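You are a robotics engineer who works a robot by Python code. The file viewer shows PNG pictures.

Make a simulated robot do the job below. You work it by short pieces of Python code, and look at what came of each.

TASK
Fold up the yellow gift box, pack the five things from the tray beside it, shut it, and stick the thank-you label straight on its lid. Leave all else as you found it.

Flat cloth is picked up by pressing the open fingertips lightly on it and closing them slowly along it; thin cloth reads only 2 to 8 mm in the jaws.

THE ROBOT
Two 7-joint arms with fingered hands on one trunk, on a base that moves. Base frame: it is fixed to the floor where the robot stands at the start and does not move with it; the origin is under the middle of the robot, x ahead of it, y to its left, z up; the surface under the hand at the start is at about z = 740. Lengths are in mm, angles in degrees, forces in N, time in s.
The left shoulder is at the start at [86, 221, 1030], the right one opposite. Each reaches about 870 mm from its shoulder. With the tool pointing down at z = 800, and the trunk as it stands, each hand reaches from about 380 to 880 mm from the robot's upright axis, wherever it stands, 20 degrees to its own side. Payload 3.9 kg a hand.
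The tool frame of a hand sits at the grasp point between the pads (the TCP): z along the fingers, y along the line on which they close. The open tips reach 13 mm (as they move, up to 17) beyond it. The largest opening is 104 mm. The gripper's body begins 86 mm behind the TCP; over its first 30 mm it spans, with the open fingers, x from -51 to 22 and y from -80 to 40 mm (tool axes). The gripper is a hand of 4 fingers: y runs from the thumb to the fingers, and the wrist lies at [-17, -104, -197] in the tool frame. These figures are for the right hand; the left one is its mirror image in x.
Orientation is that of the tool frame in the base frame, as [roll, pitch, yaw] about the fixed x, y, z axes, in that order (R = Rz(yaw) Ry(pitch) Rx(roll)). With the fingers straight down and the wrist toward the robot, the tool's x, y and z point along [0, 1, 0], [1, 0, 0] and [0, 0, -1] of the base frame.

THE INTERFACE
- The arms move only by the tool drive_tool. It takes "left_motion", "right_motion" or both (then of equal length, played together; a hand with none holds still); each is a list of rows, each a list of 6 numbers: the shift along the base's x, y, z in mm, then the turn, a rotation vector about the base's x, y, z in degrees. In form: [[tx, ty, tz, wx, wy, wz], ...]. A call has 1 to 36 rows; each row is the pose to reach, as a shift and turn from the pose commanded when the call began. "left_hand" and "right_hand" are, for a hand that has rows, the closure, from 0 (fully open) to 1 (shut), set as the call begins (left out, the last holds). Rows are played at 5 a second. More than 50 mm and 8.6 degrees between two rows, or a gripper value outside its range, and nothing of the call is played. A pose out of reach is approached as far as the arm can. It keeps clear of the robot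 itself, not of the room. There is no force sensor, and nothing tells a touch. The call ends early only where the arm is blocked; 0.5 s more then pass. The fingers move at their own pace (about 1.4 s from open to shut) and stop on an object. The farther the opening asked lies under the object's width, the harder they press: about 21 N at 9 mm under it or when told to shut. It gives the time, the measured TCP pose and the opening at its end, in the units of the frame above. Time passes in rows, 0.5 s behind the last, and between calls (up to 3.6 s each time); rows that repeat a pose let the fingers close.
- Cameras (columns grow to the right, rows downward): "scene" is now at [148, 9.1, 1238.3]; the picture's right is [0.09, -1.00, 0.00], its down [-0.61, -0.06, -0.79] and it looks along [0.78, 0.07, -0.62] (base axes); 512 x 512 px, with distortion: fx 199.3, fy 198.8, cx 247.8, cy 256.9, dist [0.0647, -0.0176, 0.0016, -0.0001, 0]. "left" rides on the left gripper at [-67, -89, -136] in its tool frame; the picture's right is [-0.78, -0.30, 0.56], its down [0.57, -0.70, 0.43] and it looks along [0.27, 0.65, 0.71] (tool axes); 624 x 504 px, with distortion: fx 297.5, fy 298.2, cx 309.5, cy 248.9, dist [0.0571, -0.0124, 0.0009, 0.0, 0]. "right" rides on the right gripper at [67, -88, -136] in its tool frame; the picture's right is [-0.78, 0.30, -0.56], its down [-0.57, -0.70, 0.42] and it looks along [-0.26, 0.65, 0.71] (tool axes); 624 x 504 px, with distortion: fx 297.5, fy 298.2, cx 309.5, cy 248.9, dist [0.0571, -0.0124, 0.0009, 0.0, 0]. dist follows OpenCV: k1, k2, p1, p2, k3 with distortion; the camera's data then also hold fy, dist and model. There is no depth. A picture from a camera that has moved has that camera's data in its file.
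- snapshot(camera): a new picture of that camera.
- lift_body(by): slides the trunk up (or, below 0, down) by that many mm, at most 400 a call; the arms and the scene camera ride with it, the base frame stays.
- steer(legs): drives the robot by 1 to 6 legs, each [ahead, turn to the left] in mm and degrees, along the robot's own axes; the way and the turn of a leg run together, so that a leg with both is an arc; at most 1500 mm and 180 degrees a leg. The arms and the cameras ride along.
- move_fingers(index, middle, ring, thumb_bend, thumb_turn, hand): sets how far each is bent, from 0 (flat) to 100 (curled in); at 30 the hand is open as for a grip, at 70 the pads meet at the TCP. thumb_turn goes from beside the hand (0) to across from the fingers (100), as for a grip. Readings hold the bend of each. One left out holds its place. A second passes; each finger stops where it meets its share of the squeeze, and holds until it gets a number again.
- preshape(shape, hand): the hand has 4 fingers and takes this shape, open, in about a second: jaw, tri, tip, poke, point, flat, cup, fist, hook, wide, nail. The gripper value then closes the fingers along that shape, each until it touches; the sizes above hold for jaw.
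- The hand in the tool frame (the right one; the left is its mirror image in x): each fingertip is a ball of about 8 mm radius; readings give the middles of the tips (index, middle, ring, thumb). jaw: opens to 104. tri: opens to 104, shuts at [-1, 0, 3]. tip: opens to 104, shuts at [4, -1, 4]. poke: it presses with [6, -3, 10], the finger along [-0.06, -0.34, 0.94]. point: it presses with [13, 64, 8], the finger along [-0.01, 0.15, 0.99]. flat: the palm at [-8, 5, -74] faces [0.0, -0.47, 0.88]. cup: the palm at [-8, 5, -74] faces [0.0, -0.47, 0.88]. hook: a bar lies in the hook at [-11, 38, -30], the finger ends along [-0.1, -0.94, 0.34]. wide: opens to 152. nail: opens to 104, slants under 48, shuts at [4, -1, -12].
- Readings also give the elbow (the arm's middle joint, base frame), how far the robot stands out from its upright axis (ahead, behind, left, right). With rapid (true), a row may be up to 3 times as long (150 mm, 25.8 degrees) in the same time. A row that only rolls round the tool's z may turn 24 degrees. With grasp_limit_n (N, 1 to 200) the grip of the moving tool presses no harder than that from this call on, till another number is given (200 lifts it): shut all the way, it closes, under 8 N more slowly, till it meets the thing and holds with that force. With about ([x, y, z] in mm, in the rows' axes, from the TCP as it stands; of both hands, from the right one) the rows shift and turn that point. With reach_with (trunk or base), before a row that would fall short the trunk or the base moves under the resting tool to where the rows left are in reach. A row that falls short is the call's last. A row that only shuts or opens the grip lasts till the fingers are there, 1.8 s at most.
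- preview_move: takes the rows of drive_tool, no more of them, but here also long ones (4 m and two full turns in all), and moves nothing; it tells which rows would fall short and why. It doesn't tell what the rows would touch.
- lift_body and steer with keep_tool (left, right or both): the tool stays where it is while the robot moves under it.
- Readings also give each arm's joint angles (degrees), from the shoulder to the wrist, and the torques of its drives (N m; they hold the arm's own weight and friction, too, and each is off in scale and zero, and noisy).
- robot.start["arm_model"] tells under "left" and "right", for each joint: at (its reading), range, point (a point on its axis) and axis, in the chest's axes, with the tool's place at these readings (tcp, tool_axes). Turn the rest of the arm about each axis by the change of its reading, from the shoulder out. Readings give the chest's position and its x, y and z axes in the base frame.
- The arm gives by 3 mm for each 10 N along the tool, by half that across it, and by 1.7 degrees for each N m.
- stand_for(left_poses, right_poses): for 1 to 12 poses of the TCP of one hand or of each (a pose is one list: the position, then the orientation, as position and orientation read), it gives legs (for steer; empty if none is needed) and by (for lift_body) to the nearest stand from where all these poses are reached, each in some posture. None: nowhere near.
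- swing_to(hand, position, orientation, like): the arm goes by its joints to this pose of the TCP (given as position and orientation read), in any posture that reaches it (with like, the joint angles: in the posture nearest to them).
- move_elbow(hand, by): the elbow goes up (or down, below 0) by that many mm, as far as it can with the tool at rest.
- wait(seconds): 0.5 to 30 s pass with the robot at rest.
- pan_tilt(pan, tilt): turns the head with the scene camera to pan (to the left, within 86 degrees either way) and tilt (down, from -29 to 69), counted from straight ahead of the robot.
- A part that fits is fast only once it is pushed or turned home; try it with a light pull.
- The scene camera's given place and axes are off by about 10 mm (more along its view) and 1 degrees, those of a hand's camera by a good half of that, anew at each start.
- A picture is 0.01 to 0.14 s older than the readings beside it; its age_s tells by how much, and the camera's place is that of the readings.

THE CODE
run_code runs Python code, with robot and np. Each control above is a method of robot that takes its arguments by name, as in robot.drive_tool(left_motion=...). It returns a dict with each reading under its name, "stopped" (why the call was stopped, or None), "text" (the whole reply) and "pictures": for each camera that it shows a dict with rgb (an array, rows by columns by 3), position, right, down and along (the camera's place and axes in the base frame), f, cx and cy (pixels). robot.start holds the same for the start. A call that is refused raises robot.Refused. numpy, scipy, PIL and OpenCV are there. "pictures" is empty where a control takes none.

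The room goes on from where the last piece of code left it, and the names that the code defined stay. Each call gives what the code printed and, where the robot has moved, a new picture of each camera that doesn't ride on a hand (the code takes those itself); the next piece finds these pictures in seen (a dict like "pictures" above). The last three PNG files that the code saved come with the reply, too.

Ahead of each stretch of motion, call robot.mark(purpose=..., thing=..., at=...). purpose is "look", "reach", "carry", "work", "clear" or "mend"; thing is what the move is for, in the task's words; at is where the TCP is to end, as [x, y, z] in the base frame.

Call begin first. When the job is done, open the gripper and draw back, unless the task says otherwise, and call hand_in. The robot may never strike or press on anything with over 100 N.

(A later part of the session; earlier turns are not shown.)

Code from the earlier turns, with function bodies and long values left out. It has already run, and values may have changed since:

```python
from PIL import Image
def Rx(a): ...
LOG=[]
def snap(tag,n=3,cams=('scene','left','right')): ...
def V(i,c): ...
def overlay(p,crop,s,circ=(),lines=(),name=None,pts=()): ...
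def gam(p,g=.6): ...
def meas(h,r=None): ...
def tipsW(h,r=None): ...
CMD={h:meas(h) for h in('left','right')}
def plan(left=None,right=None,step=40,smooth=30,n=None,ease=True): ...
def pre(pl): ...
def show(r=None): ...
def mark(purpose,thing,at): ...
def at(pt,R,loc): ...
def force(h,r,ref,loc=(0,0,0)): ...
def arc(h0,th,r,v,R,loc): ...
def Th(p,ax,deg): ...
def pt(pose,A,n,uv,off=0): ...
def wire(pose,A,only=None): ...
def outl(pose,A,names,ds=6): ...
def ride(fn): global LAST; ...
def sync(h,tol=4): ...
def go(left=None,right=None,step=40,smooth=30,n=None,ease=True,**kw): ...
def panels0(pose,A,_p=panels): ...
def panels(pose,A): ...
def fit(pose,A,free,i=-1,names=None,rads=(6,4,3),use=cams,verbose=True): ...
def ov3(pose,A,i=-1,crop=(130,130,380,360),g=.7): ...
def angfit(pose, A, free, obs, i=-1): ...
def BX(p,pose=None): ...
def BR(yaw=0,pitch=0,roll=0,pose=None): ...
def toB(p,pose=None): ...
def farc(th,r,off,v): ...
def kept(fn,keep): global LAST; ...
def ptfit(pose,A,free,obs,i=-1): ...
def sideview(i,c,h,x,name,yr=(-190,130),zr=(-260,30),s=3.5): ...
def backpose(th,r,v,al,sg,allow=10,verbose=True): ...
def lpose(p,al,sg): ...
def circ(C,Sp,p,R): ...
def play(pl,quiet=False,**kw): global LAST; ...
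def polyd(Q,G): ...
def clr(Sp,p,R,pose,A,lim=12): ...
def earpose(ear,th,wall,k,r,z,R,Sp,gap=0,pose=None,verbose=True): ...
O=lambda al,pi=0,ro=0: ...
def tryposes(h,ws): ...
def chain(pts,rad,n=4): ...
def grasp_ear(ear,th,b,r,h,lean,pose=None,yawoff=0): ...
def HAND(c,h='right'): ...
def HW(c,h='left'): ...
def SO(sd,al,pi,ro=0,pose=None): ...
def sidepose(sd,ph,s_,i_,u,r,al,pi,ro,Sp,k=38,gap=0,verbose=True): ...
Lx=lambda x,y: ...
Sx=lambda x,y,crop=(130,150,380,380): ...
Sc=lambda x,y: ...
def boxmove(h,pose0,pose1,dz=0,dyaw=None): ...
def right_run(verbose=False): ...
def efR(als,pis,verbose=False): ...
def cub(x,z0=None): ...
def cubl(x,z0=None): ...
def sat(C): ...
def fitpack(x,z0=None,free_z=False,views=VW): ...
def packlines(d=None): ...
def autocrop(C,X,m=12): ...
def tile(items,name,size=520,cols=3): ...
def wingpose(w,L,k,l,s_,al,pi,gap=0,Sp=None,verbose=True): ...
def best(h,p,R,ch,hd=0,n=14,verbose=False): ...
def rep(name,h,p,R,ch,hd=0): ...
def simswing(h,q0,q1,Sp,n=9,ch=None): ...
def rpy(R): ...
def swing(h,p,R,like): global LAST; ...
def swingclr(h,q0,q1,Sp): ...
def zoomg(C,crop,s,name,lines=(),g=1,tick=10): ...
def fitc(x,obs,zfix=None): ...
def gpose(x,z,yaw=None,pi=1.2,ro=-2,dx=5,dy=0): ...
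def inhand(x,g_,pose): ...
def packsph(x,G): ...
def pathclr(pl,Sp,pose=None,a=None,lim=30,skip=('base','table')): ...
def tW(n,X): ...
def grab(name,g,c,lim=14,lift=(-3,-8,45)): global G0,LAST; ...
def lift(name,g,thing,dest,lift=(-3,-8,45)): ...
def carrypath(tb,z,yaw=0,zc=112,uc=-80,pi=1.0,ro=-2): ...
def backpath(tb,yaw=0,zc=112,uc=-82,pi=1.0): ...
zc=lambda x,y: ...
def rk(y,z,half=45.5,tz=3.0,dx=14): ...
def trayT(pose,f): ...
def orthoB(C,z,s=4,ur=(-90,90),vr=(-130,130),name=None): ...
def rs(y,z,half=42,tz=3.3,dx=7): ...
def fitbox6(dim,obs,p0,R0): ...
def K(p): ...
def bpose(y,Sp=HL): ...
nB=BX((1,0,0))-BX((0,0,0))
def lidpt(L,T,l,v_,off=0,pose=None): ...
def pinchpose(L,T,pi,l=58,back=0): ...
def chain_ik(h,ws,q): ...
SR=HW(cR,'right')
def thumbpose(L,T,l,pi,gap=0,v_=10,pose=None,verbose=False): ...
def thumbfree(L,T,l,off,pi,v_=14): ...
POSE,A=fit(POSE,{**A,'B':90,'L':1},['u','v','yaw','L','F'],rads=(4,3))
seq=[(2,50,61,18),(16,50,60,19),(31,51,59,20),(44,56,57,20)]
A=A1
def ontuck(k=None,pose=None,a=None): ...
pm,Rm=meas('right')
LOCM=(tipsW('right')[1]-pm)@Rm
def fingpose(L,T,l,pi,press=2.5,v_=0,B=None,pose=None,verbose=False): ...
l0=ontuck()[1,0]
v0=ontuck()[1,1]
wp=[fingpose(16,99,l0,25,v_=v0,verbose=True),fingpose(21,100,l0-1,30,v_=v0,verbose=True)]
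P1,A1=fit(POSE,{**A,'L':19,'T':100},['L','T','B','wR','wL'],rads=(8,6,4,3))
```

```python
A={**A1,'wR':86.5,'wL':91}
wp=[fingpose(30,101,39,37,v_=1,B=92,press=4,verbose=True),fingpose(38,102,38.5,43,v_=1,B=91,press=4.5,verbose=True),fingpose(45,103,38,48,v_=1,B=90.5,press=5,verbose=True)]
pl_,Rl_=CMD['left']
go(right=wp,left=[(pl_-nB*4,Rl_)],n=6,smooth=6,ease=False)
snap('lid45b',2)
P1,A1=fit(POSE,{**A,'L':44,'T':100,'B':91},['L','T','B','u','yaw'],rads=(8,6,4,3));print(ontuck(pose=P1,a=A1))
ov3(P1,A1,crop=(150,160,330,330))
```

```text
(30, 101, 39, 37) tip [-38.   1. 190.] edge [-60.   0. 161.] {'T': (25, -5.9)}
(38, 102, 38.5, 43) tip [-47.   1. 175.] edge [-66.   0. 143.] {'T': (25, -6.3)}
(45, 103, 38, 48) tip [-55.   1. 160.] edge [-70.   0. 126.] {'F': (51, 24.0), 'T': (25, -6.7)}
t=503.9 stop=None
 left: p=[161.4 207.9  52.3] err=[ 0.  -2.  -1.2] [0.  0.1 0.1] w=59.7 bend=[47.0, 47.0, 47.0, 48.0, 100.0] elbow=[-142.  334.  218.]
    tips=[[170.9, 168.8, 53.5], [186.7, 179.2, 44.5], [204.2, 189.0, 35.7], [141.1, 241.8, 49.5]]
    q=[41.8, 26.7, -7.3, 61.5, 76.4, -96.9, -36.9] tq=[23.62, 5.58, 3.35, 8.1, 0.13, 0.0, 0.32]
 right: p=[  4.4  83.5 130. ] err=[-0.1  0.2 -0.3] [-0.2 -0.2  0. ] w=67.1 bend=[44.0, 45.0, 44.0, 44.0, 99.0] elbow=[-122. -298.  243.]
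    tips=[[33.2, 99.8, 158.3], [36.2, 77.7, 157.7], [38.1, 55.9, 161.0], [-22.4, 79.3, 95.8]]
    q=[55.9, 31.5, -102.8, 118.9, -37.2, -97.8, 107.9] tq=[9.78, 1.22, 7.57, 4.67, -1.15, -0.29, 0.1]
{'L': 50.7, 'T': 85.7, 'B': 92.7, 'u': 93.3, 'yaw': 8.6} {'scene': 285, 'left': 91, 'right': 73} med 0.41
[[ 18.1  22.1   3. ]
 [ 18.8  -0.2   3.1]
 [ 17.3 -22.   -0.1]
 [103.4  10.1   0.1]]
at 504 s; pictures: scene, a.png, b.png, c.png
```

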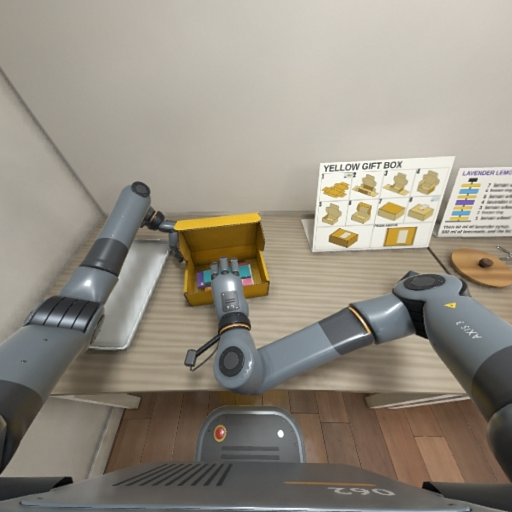

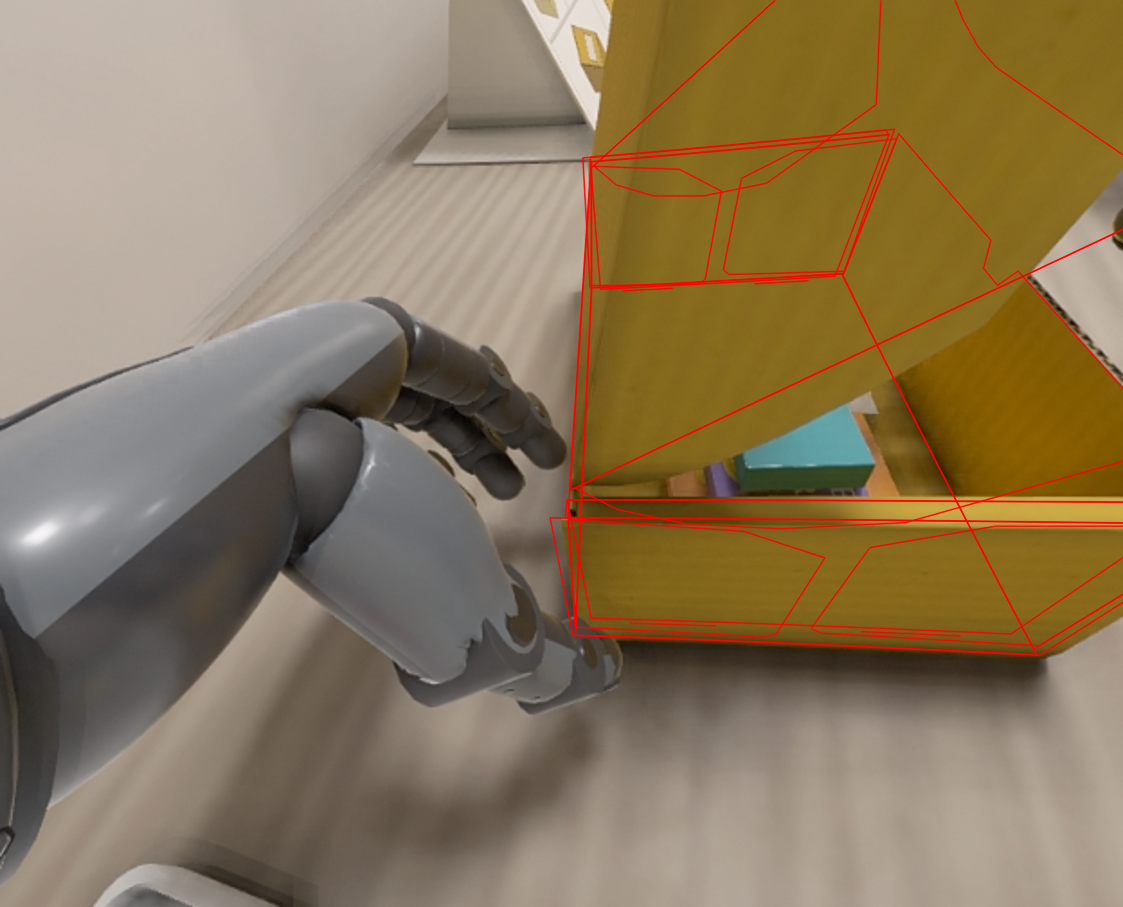

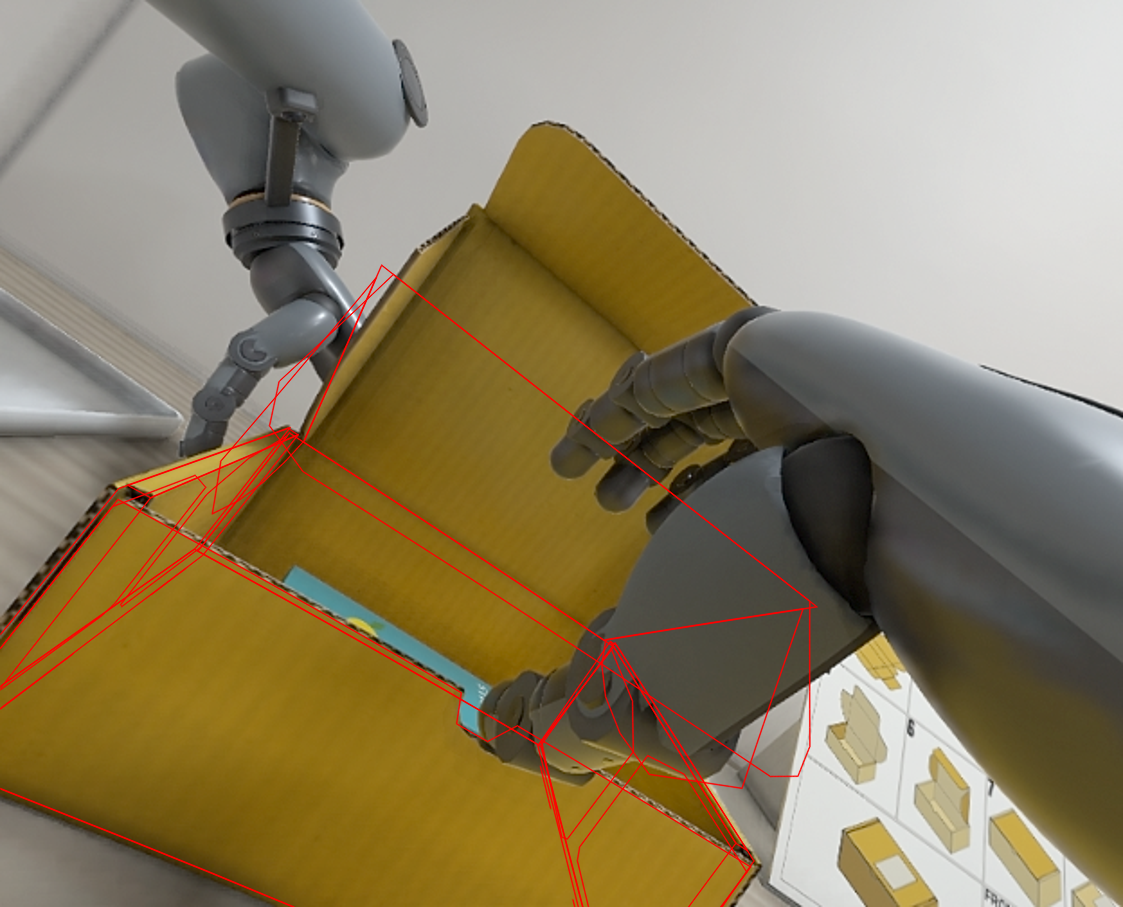

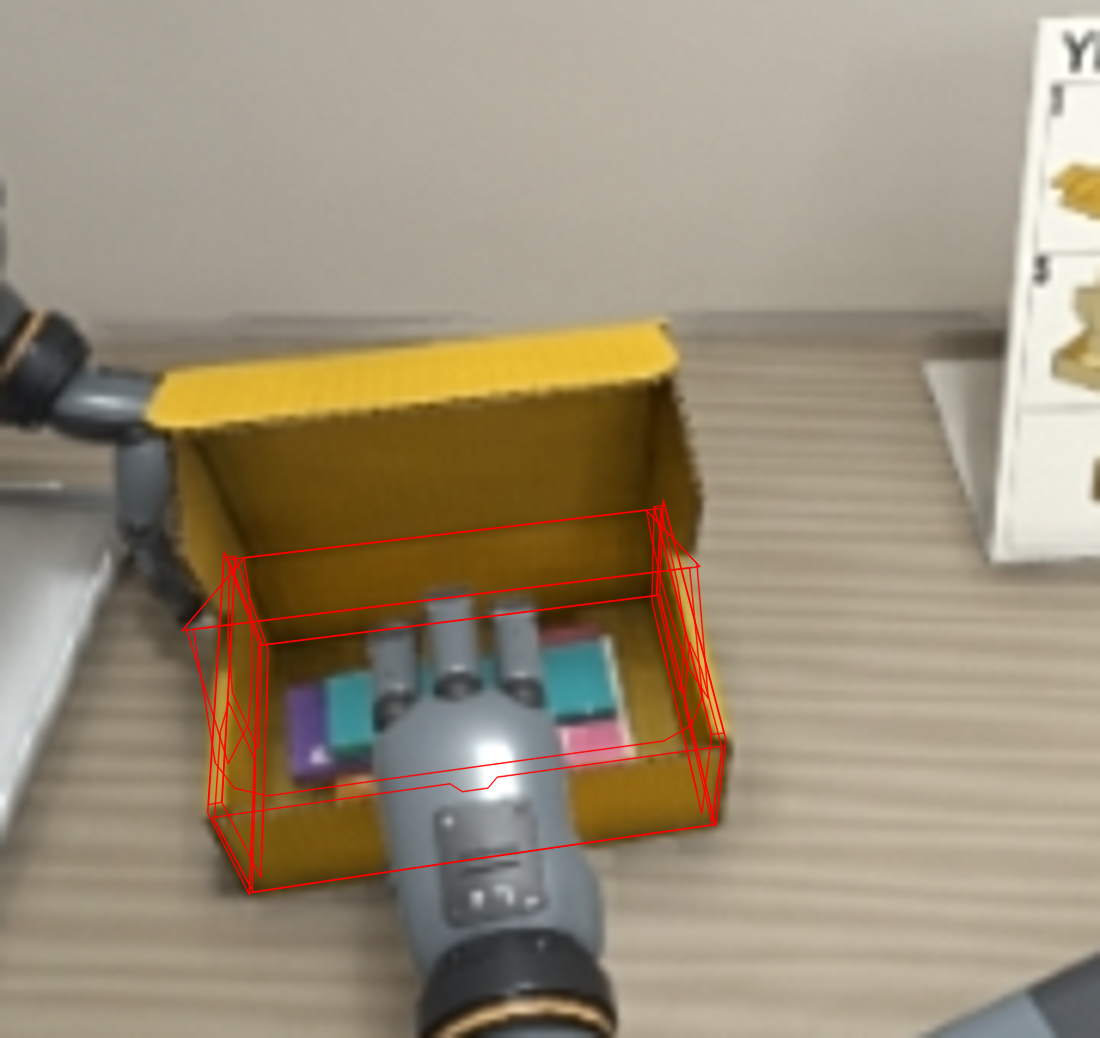

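```python
P1,A1=fit(POSE,{**A,'L':8,'T':58,'B':92},['L','T','B','u','yaw','wR','wL'],rads=(8,6,4,3));ov3(P1,A1,crop=(150,160,330,330))
IX={l['tag']:i for i,l in enumerate(LOG)}
Pp=[92.6,86.4,8.9,0,0,0];Ap={**A,'L':-2.9,'B':87,'T':2,'wR':86.6}
print([ (t,toB(V(IX[t],'left')['position'],Pp).round()) for t in('pink_in','napk_in','st_in','pur_in')])
ims=[]
for t,cr in(('pink_in',(160,0,400,240)),('napk_in',(220,0,400,180)),('st_in',(260,0,440,180))):
    ims.append(overlay(gam(V(IX[t],'left'),.6),cr,480/(cr[2]-cr[0]),lines=wire(Pp,Ap))[:480,:480])
ims2=[overlay(gam(V(IX[t],'left'),.6),cr,480/(cr[2]-cr[0]))[:480,:480] for t,cr in(('pink_in',(160,0,400,240)),('napk_in',(220,0,400,180)),('st_in',(260,0,440,180)))]
Image.fromarray(np.vstack([np.hstack(ims),np.hstack(ims2)])).save('a.png')
```

```text
{'L': 8.2, 'T': 56.9, 'B': 92.7, 'u': 93.3, 'yaw': 8.5, 'wR': 86.2, 'wL': 88.7} {'scene': 347, 'left': 109, 'right': 90} med 0.21
[('pink_in', array([ -97., -123.,  162.])), ('napk_in', array([ -96., -104.,  151.])), ('st_in', array([-103.,  -73.,  176.])), ('pur_in', array([-97., -45., 165.]))]
at 504 s; pictures: b.png, c.png, a.png
```

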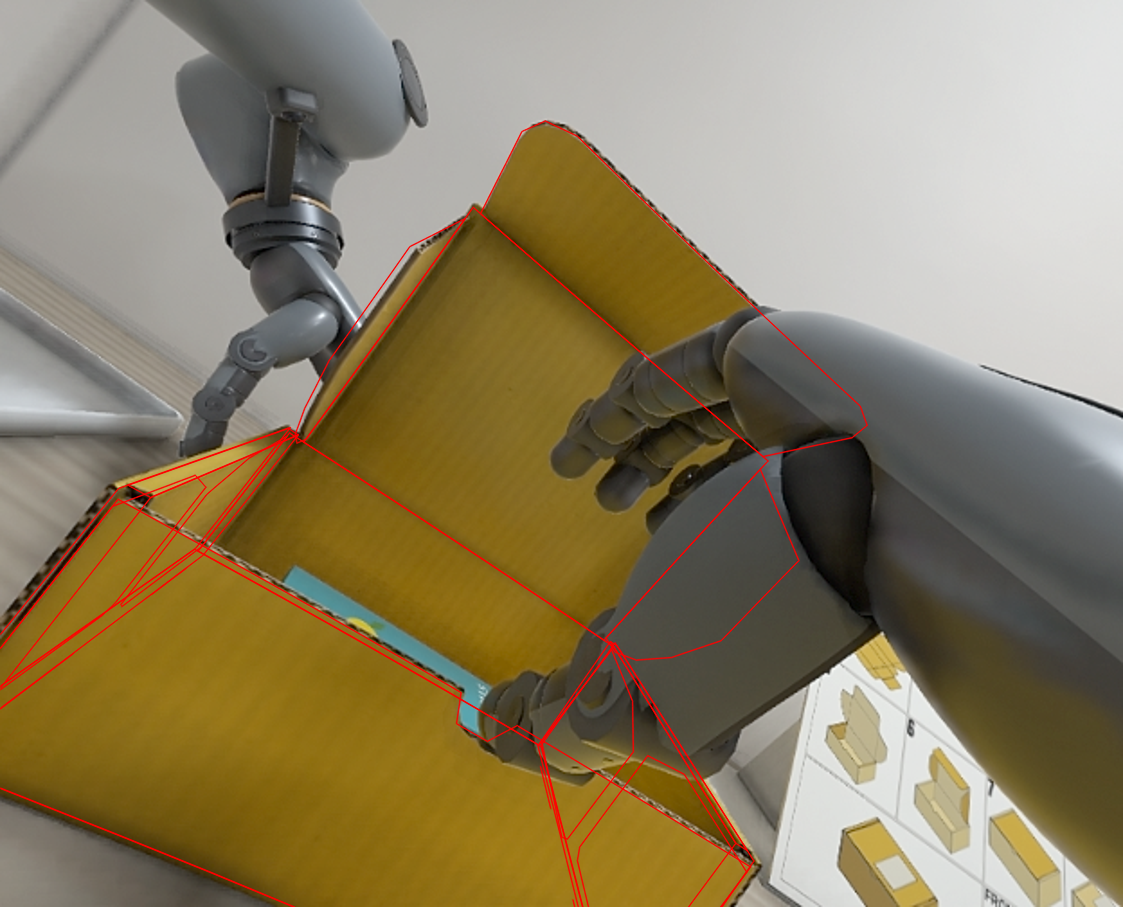

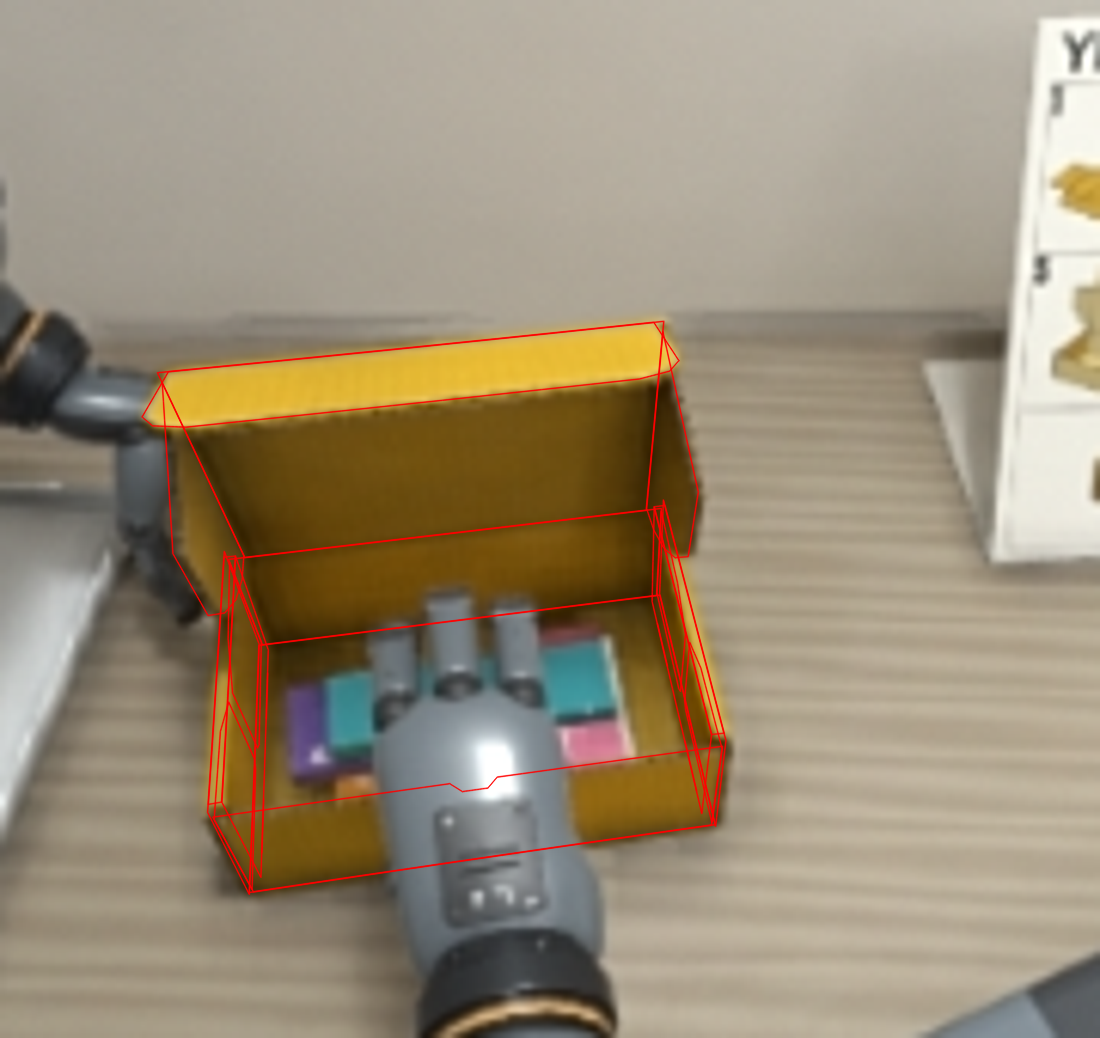

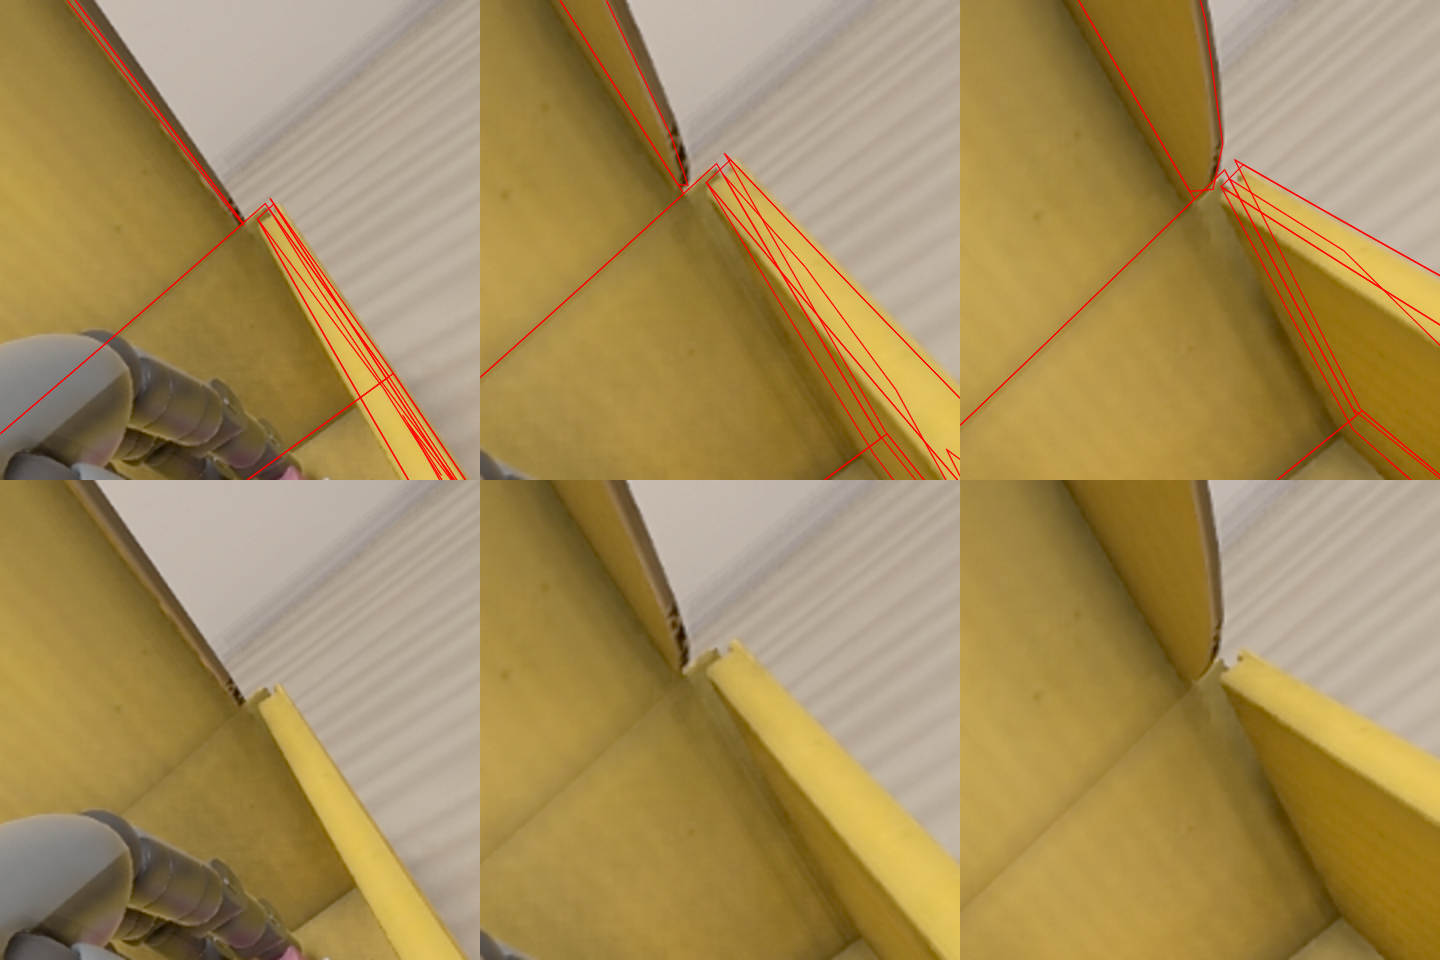

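```python
POSE=P1;A={**A1,'wL':91.5}
SO_=HAND(0,'right');SM=SO_.copy();SM[39:52]=HAND(.70,'right')[39:52];print(SM[[12,25,38,51],:3])
from scipy.optimize import brentq,fsolve
def lidfinger(L,d,pi,gap=0,B=None,v_=8,Sp=SO_,T=None,verbose=True,pose=None):
    a={**A,'L':L,'B':B or A['B'],'T':T or A['T']};ps=pose or POSE;R=BR(0,pi,0,ps);c=pt(ps,a,'L',(314-d,v_-11),-(1.7+8+gap));p=c-R@Sp[25,:3]
    if verbose:
        TT=panels(ps,a)[0]['T'];Q=(p+R@Sp[51,:3]-TT[:3,3])@TT[:3,:3]
        print((L,d,pi),toB(p).round(),'thumb l,off',round(Q[0]-314),round(-Q[2]),clr(Sp,p,R,ps,a,lim=20))
    return p,R
for L,d,pi in[(8,22,0),(8,22,5),(8,22,10),(20,24,5),(30,25,3),(40,25,2),(50,25,0),(50,25,3)]:lidfinger(L,d,pi)
for L,d,pi in[(50,25,0),(50,25,3)]:lidfinger(L,d,pi,Sp=SM)
def two(L,T,l,B=None,v_=8,Sp=SM,pose=None,verbose=True,LT=None,LF=None):
    a={**A,'L':L,'T':T,'B':B or A['B']};ps=pose or POSE;LT=Sp[51,:3] if LT is None else LT;LF=Sp[25,:3] if LF is None else LF
    c=pt(ps,a,'T',(314+l,v_),-10);TL=panels(ps,a)[0]['L']
    def f(pi):
        R=BR(0,pi,0,ps);return ((c+R@(LF-LT)-TL[:3,3])@TL[:3,:3])
    pi=brentq(lambda x:f(x)[2]+9.7,-30,70);R=BR(0,pi,0,ps);p=c-R@LT
    if verbose:print((L,T,l),'pitch',round(pi),'d',round(314-f(pi)[0]),'thumb',toB(c).round(),'edge',toB(pt(ps,a,'T',(389.5,0))).round(),clr(Sp,p,R,ps,a,lim=15))
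    return p,R
for s in[(50,57,62),(50,70,60),(50,85,57),(51,98,54),(53,107,52),(59,107,52),(64,105,50)]:two(*s,B=92)
```

```text
[[ 12.    59.     3.  ]
 [-11.    60.     4.  ]
 [-35.    60.     0.  ]
 [  0.   -24.3    4.92]]
(8, 22, 0) [  1.   8. 218.] thumb l,off 92 -56 {'L': (12, -0.8), 'T': (43, 3.7)}
(8, 22, 5) [  1.   8. 212.] thumb l,off 88 -66 {'L': (12, -0.9), 'T': (35, 5.0)}
(8, 22, 10) [  1.   8. 207.] thumb l,off 83 -75 {'L': (12, -1.0), 'T': (35, 3.2)}
(20, 24, 5) [-26.   8. 204.] thumb l,off 95 -44 {'L': (12, -0.6), 'T': (44, 2.0)}
(30, 25, 3) [-46.   8. 197.] thumb l,off 98 -20 {'L': (12, -0.4), 'T': (47, 3.5)}
(40, 25, 2) [-65.   8. 185.] thumb l,off 97 3 {'L': (12, -0.1), 'T': (49, 9.9)}
(50, 25, 0) [-81.   8. 172.] thumb l,off 90 27 {'L': (25, 0.0), 'T': (12, 17.2)}
(50, 25, 3) [-81.   8. 169.] thumb l,off 92 21 {'L': (25, 0.0), 'T': (11, 16.9)}
(50, 25, 0) [-81.   8. 172.] thumb l,off 58 12 {'L': (25, 0.0), 'T': (51, 2.0)}
(50, 25, 3) [-81.   8. 169.] thumb l,off 59 8 {'L': (25, 0.0), 'T': (51, -2.2)}
(50, 57, 62) pitch 3 d 21 thumb [-107.    8.  166.] edge [-116.   -0.  152.] {'L': (25, -0.0), 'T': (51, 0.3)}
(50, 70, 60) pitch 9 d 26 thumb [-101.    8.  154.] edge [-109.   -0.  137.] {'L': (12, -0.1), 'T': (51, 0.3)}
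(50, 85, 57) pitch 12 d 38 thumb [-91.   8. 142.] edge [-96.  -0. 122.] {'L': (12, -0.1), 'T': (51, 0.3)}
(51, 98, 54) pitch 12 d 52 thumb [-81.   8. 132.] edge [-83.  -0. 109.] {'L': (12, -0.1), 'T': (51, 0.3)}
(53, 107, 52) pitch 12 d 62 thumb [-75.   8. 124.] edge [-73.  -0.  99.] {'L': (12, -0.1), 'T': (51, 0.3)}
(59, 107, 52) pitch 18 d 62 thumb [-79.   8. 108.] edge [-74.  -0.  83.] {'L': (12, -0.1), 'T': (51, 0.3)}
(64, 105, 50) pitch 21 d 62 thumb [-82.   8.  97.] edge [-76.  -0.  70.] {'F': (51, 6.4), 'L': (12, -0.0), 'T': (51, 0.3)}
at 504 s; pictures: none, as the robot has not moved
```

```python
SO_=HW(.2,'right');print(SO_[[12,25,38,51],:3].round(1))
s0=lidfinger(8,24,4,gap=6,Sp=SO_)
wp=[(BX((-112,8,235)),BR(0,26)),(BX((-78,8,292)),BR(0,12)),(BX((-5,8,284)),BR(0,4)),(s0[0]+[0,0,22]-nB*3,s0[1]),s0]
pl=plan(right=wp,step=36,smooth=22);print([pathclr(pl['right'][i:i+1],HW(.55 if i<3 else .2,'right'),lim=20) for i in range(len(pl['right']))],pre(pl)[:30])
ph1=[lidfinger(L,d,pi,Sp=SO_) for L,d,pi in[(10,25,4),(20,27,3),(30,28,2)]]
```

```text
[[ 13.1  67.8  -3.6]
 [-11.   69.9  -2.4]
 [-36.1  69.5  -6.8]
 [  0.  -69.2  -3.6]]
(8, 24, 4) [ -2.   8. 205.] thumb l,off 99 -72 {'L': (12, 4.1), 'T': (7, 5.5)}
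[{}, {}, {}, {'T': (17.3, 25, 0)}, {'T': (14.2, 25, 0)}, {}, {}, {}, {}, {}, {'L': (5.6, 12, 0), 'T': (6.8, 11, 0)}, {'L': (4.6, 12, 0), 'T': (6.2, 7, 0)}] every row is in reach
right fi
(10, 25, 4) [-13.   8. 203.] thumb l,off 105 -72 {'L': (12, -1.9), 'T': (7, 0.4)}
(20, 27, 3) [-34.   8. 197.] thumb l,off 113 -48 {'L': (12, -1.6), 'T': (7, 5.5)}
(30, 28, 2) [-54.   8. 188.] thumb l,off 116 -23 {'L': (12, -1.2), 'T': (7, 10.7)}
at 504 s; pictures: scene
```

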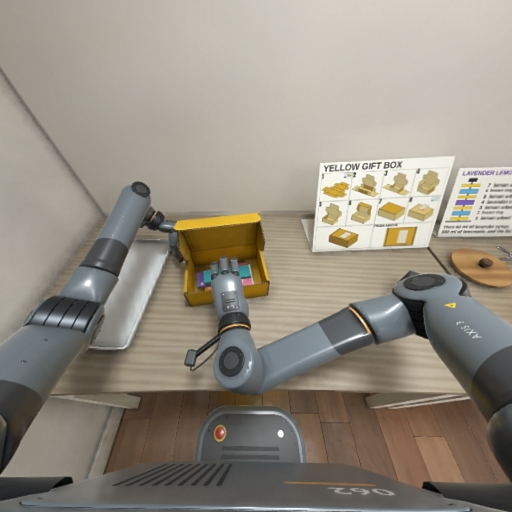

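```python
mark('mend','back of the lid',s0[0])
play(pl,right_hand=.2,quiet=True)
snap('behind',1)
mark('work','shut the lid',two(64,105,50,B=92,verbose=False)[0])
go(right=ph1,step=16,smooth=8)
snap('lid30',2)
P1,A1=fit(POSE,{**A,'L':30,'T':57},['L','T','B','u','yaw'],rads=(8,6,4,3));print(clr(SO_,*meas('right'),P1,A1,lim=20))
ov3(P1,A1,crop=(150,160,330,330))
```

```text
t=508.4 stop=None
 left: p=[161.5 207.7  52.2] err=[ 0.1 -2.2 -1.3] [0.  0.1 0.1] w=59.7 bend=[47.0, 47.0, 47.0, 48.0, 100.0] elbow=[-141.  336.  215.]
    tips=[[171.0, 168.6, 53.4], [186.8, 179.0, 44.4], [204.3, 188.8, 35.6], [141.2, 241.6, 49.4]]
    q=[41.8, 26.7, -7.3, 61.6, 76.4, -96.9, -36.8] tq=[23.1, 5.79, 3.36, 8.18, 0.13, 0.05, 0.31]
 right: p=[ 38.4  86.4 188.7] err=[-0.4  0.   0.3] [ 0.1 -0.4 -0. ] w=123.8 bend=[25.0, 25.0, 24.0, 3.0, 97.0] elbow=[-100. -280.  280.]
    tips=[[103.3, 109.0, 194.6], [108.0, 86.5, 194.3], [111.2, 60.7, 195.9], [-29.9, 76.6, 190.0]]
    q=[60.8, 30.3, -65.2, 123.3, 30.5, -99.0, 82.1] tq=[12.46, 0.41, 7.58, 2.53, -0.8, -0.06, 0.06]
{'L': 28.3, 'T': 57.2, 'B': 91.3, 'u': 85.6, 'yaw': 9.8} {'scene': 263, 'left': 195, 'right': 168} med 0.35
{'L': (12, -2.9), 'T': (6, 7.6)}
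at 508 s; pictures: scene, a.png, b.png, c.png
```

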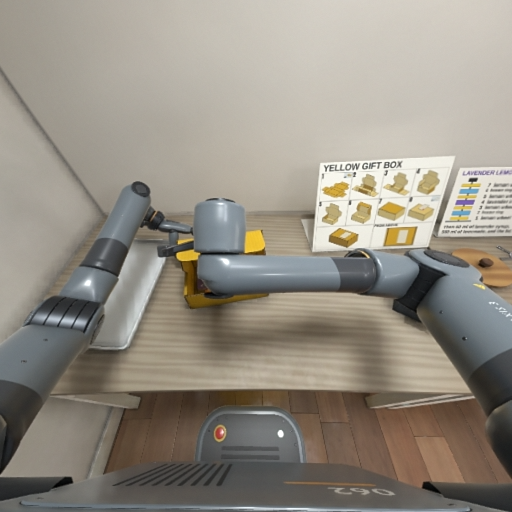

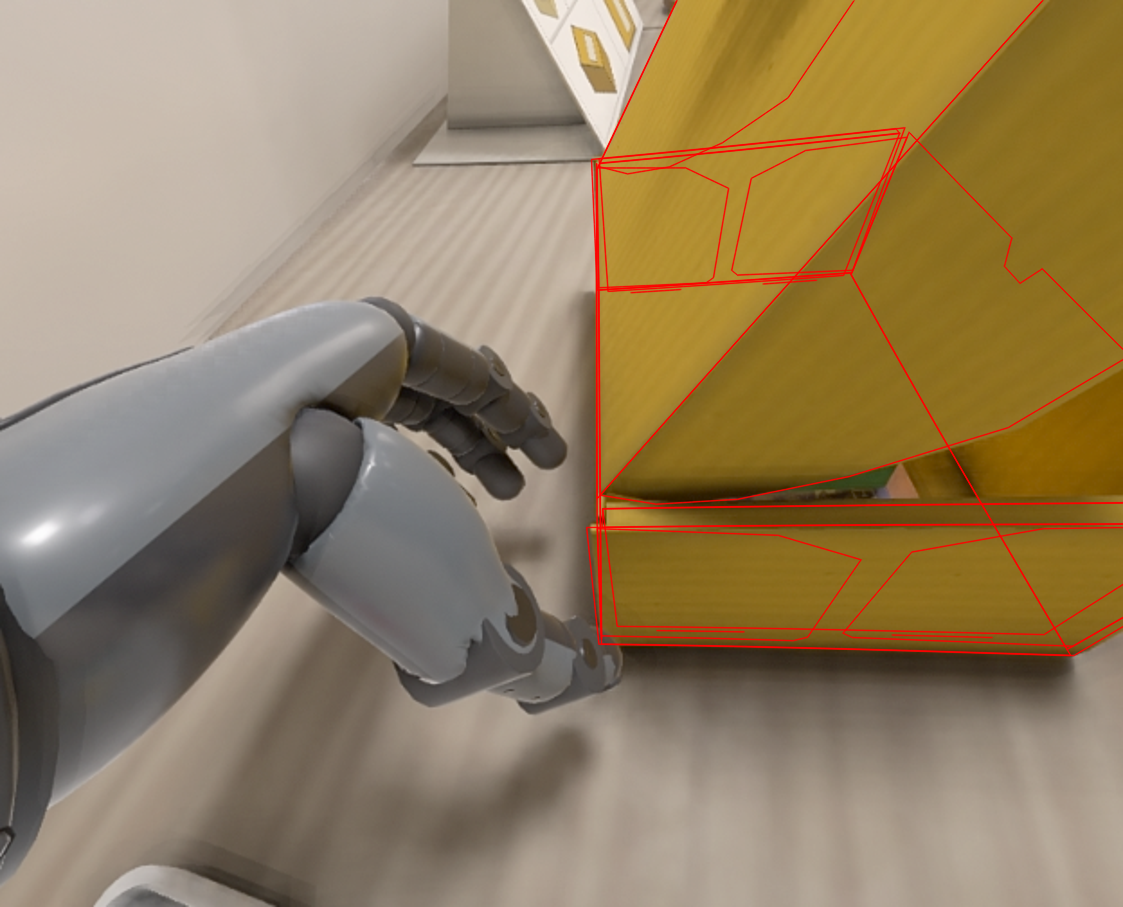

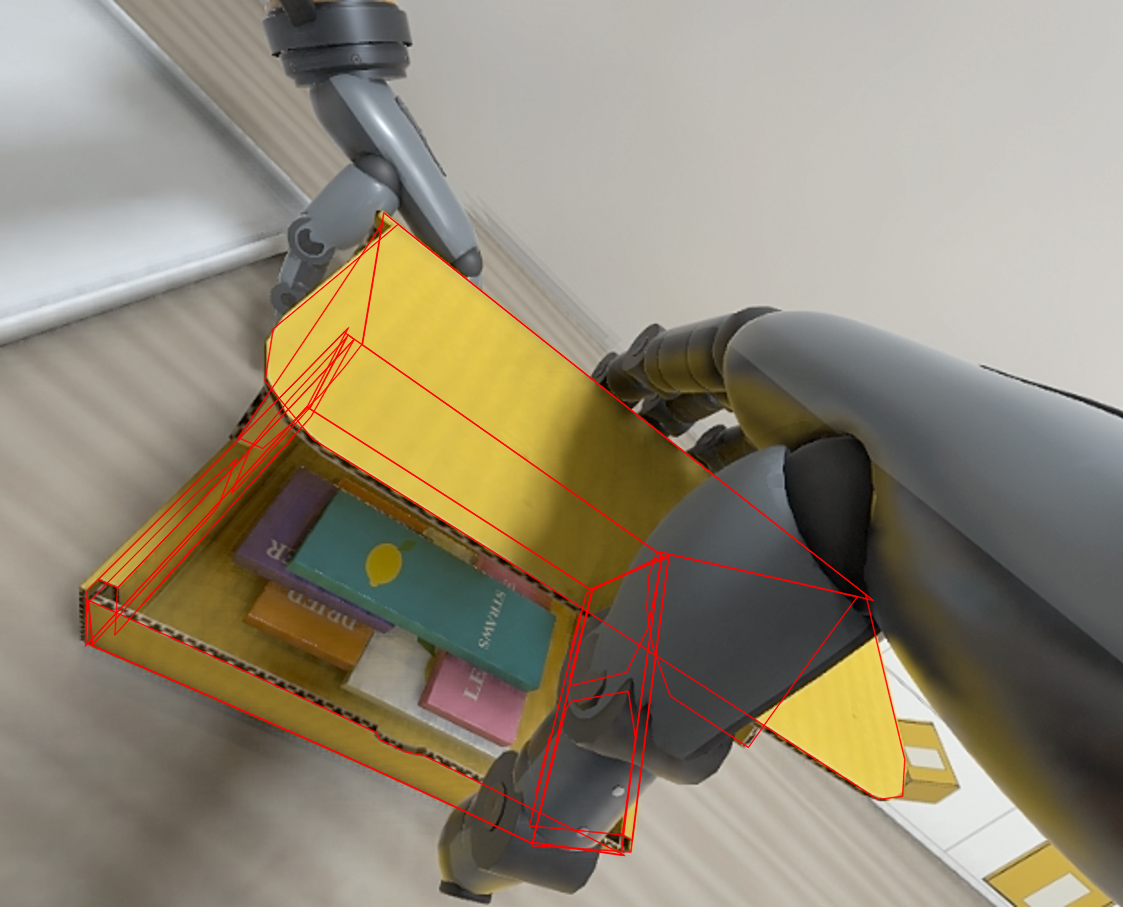

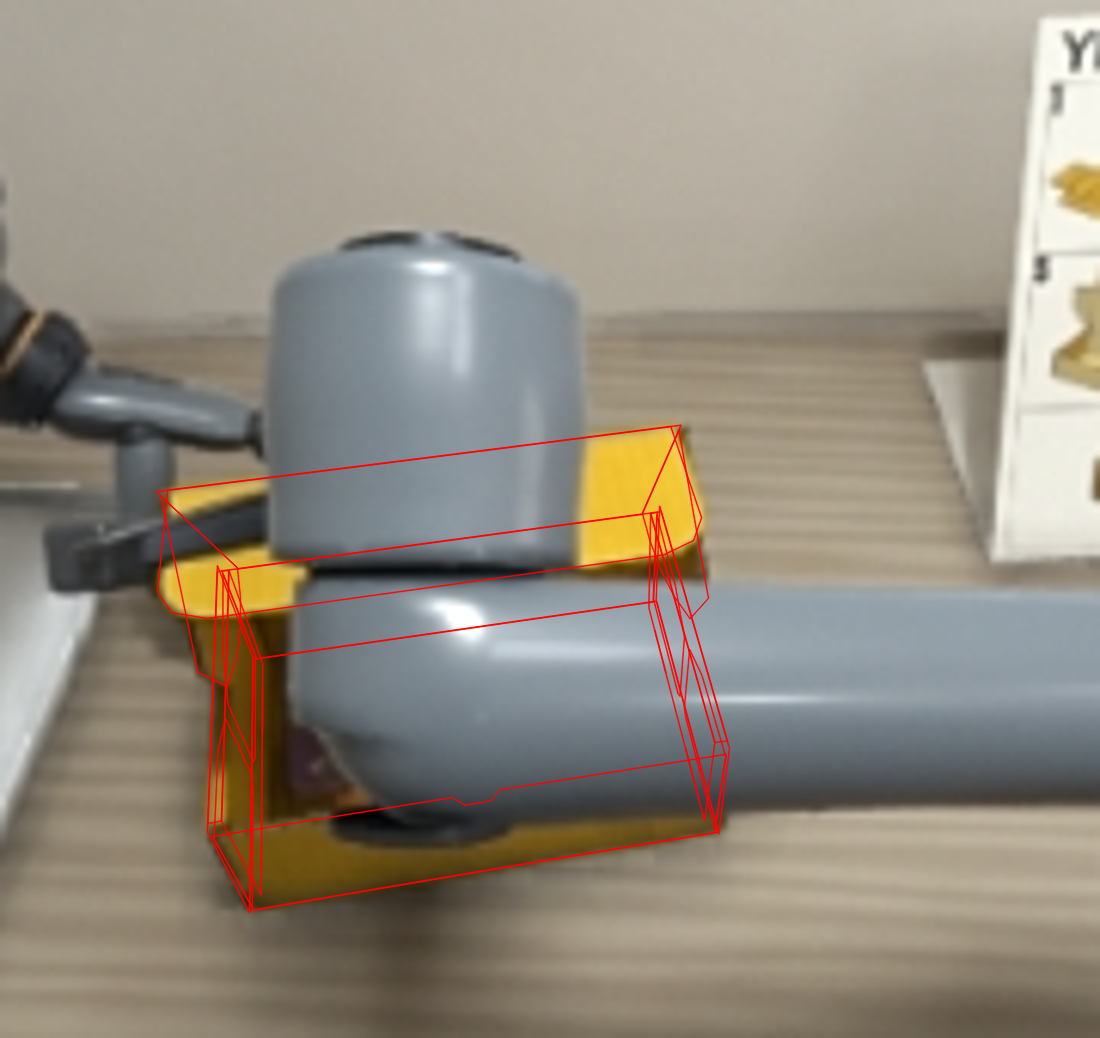

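```python
POSE=list(P1);A=dict(A1)
snap('ctx0');show()
ov3(POSE,A,crop=(150,140,350,340))
print(toB(tipsW('left')).round(1));print(toB(tipsW('right')).round(1))
```

```text
t=508.4 stop=None
 left: p=[161.5 207.7  52.2] err=[ 0.1 -2.2 -1.3] [0.  0.1 0.1] w=59.7 bend=[47.0, 47.0, 47.0, 48.0, 100.0] elbow=[-141.  336.  215.]
    tips=[[171.0, 168.6, 53.4], [186.8, 179.0, 44.4], [204.3, 188.8, 35.6], [141.2, 241.6, 49.4]]
    q=[41.8, 26.7, -7.3, 61.6, 76.4, -96.9, -36.8] tq=[23.1, 5.79, 3.36, 8.18, 0.13, 0.05, 0.31]
 right: p=[ 38.4  86.4 188.7] err=[-0.4  0.   0.3] [ 0.1 -0.4 -0. ] w=123.8 bend=[25.0, 25.0, 24.0, 3.0, 97.0] elbow=[-100. -280.  280.]
    tips=[[103.3, 109.0, 194.6], [108.0, 86.5, 194.3], [111.2, 60.7, 195.9], [-29.9, 76.6, 190.0]]
    q=[60.8, 30.3, -65.2, 123.3, 30.5, -99.0, 82.1] tq=[12.46, 0.41, 7.58, 2.53, -0.8, -0.06, 0.06]
[[ 98.2  66.4  53.4]
 [115.5  73.9  44.4]
 [134.4  80.6  35.6]
 [ 81.2 143.4  49.4]]
[[  21.3   19.2  194.6]
 [  22.1   -3.8  194.3]
 [  20.8  -29.8  195.9]
 [-115.5   10.   190. ]]
at 508 s; pictures: a.png, b.png, c.png
```

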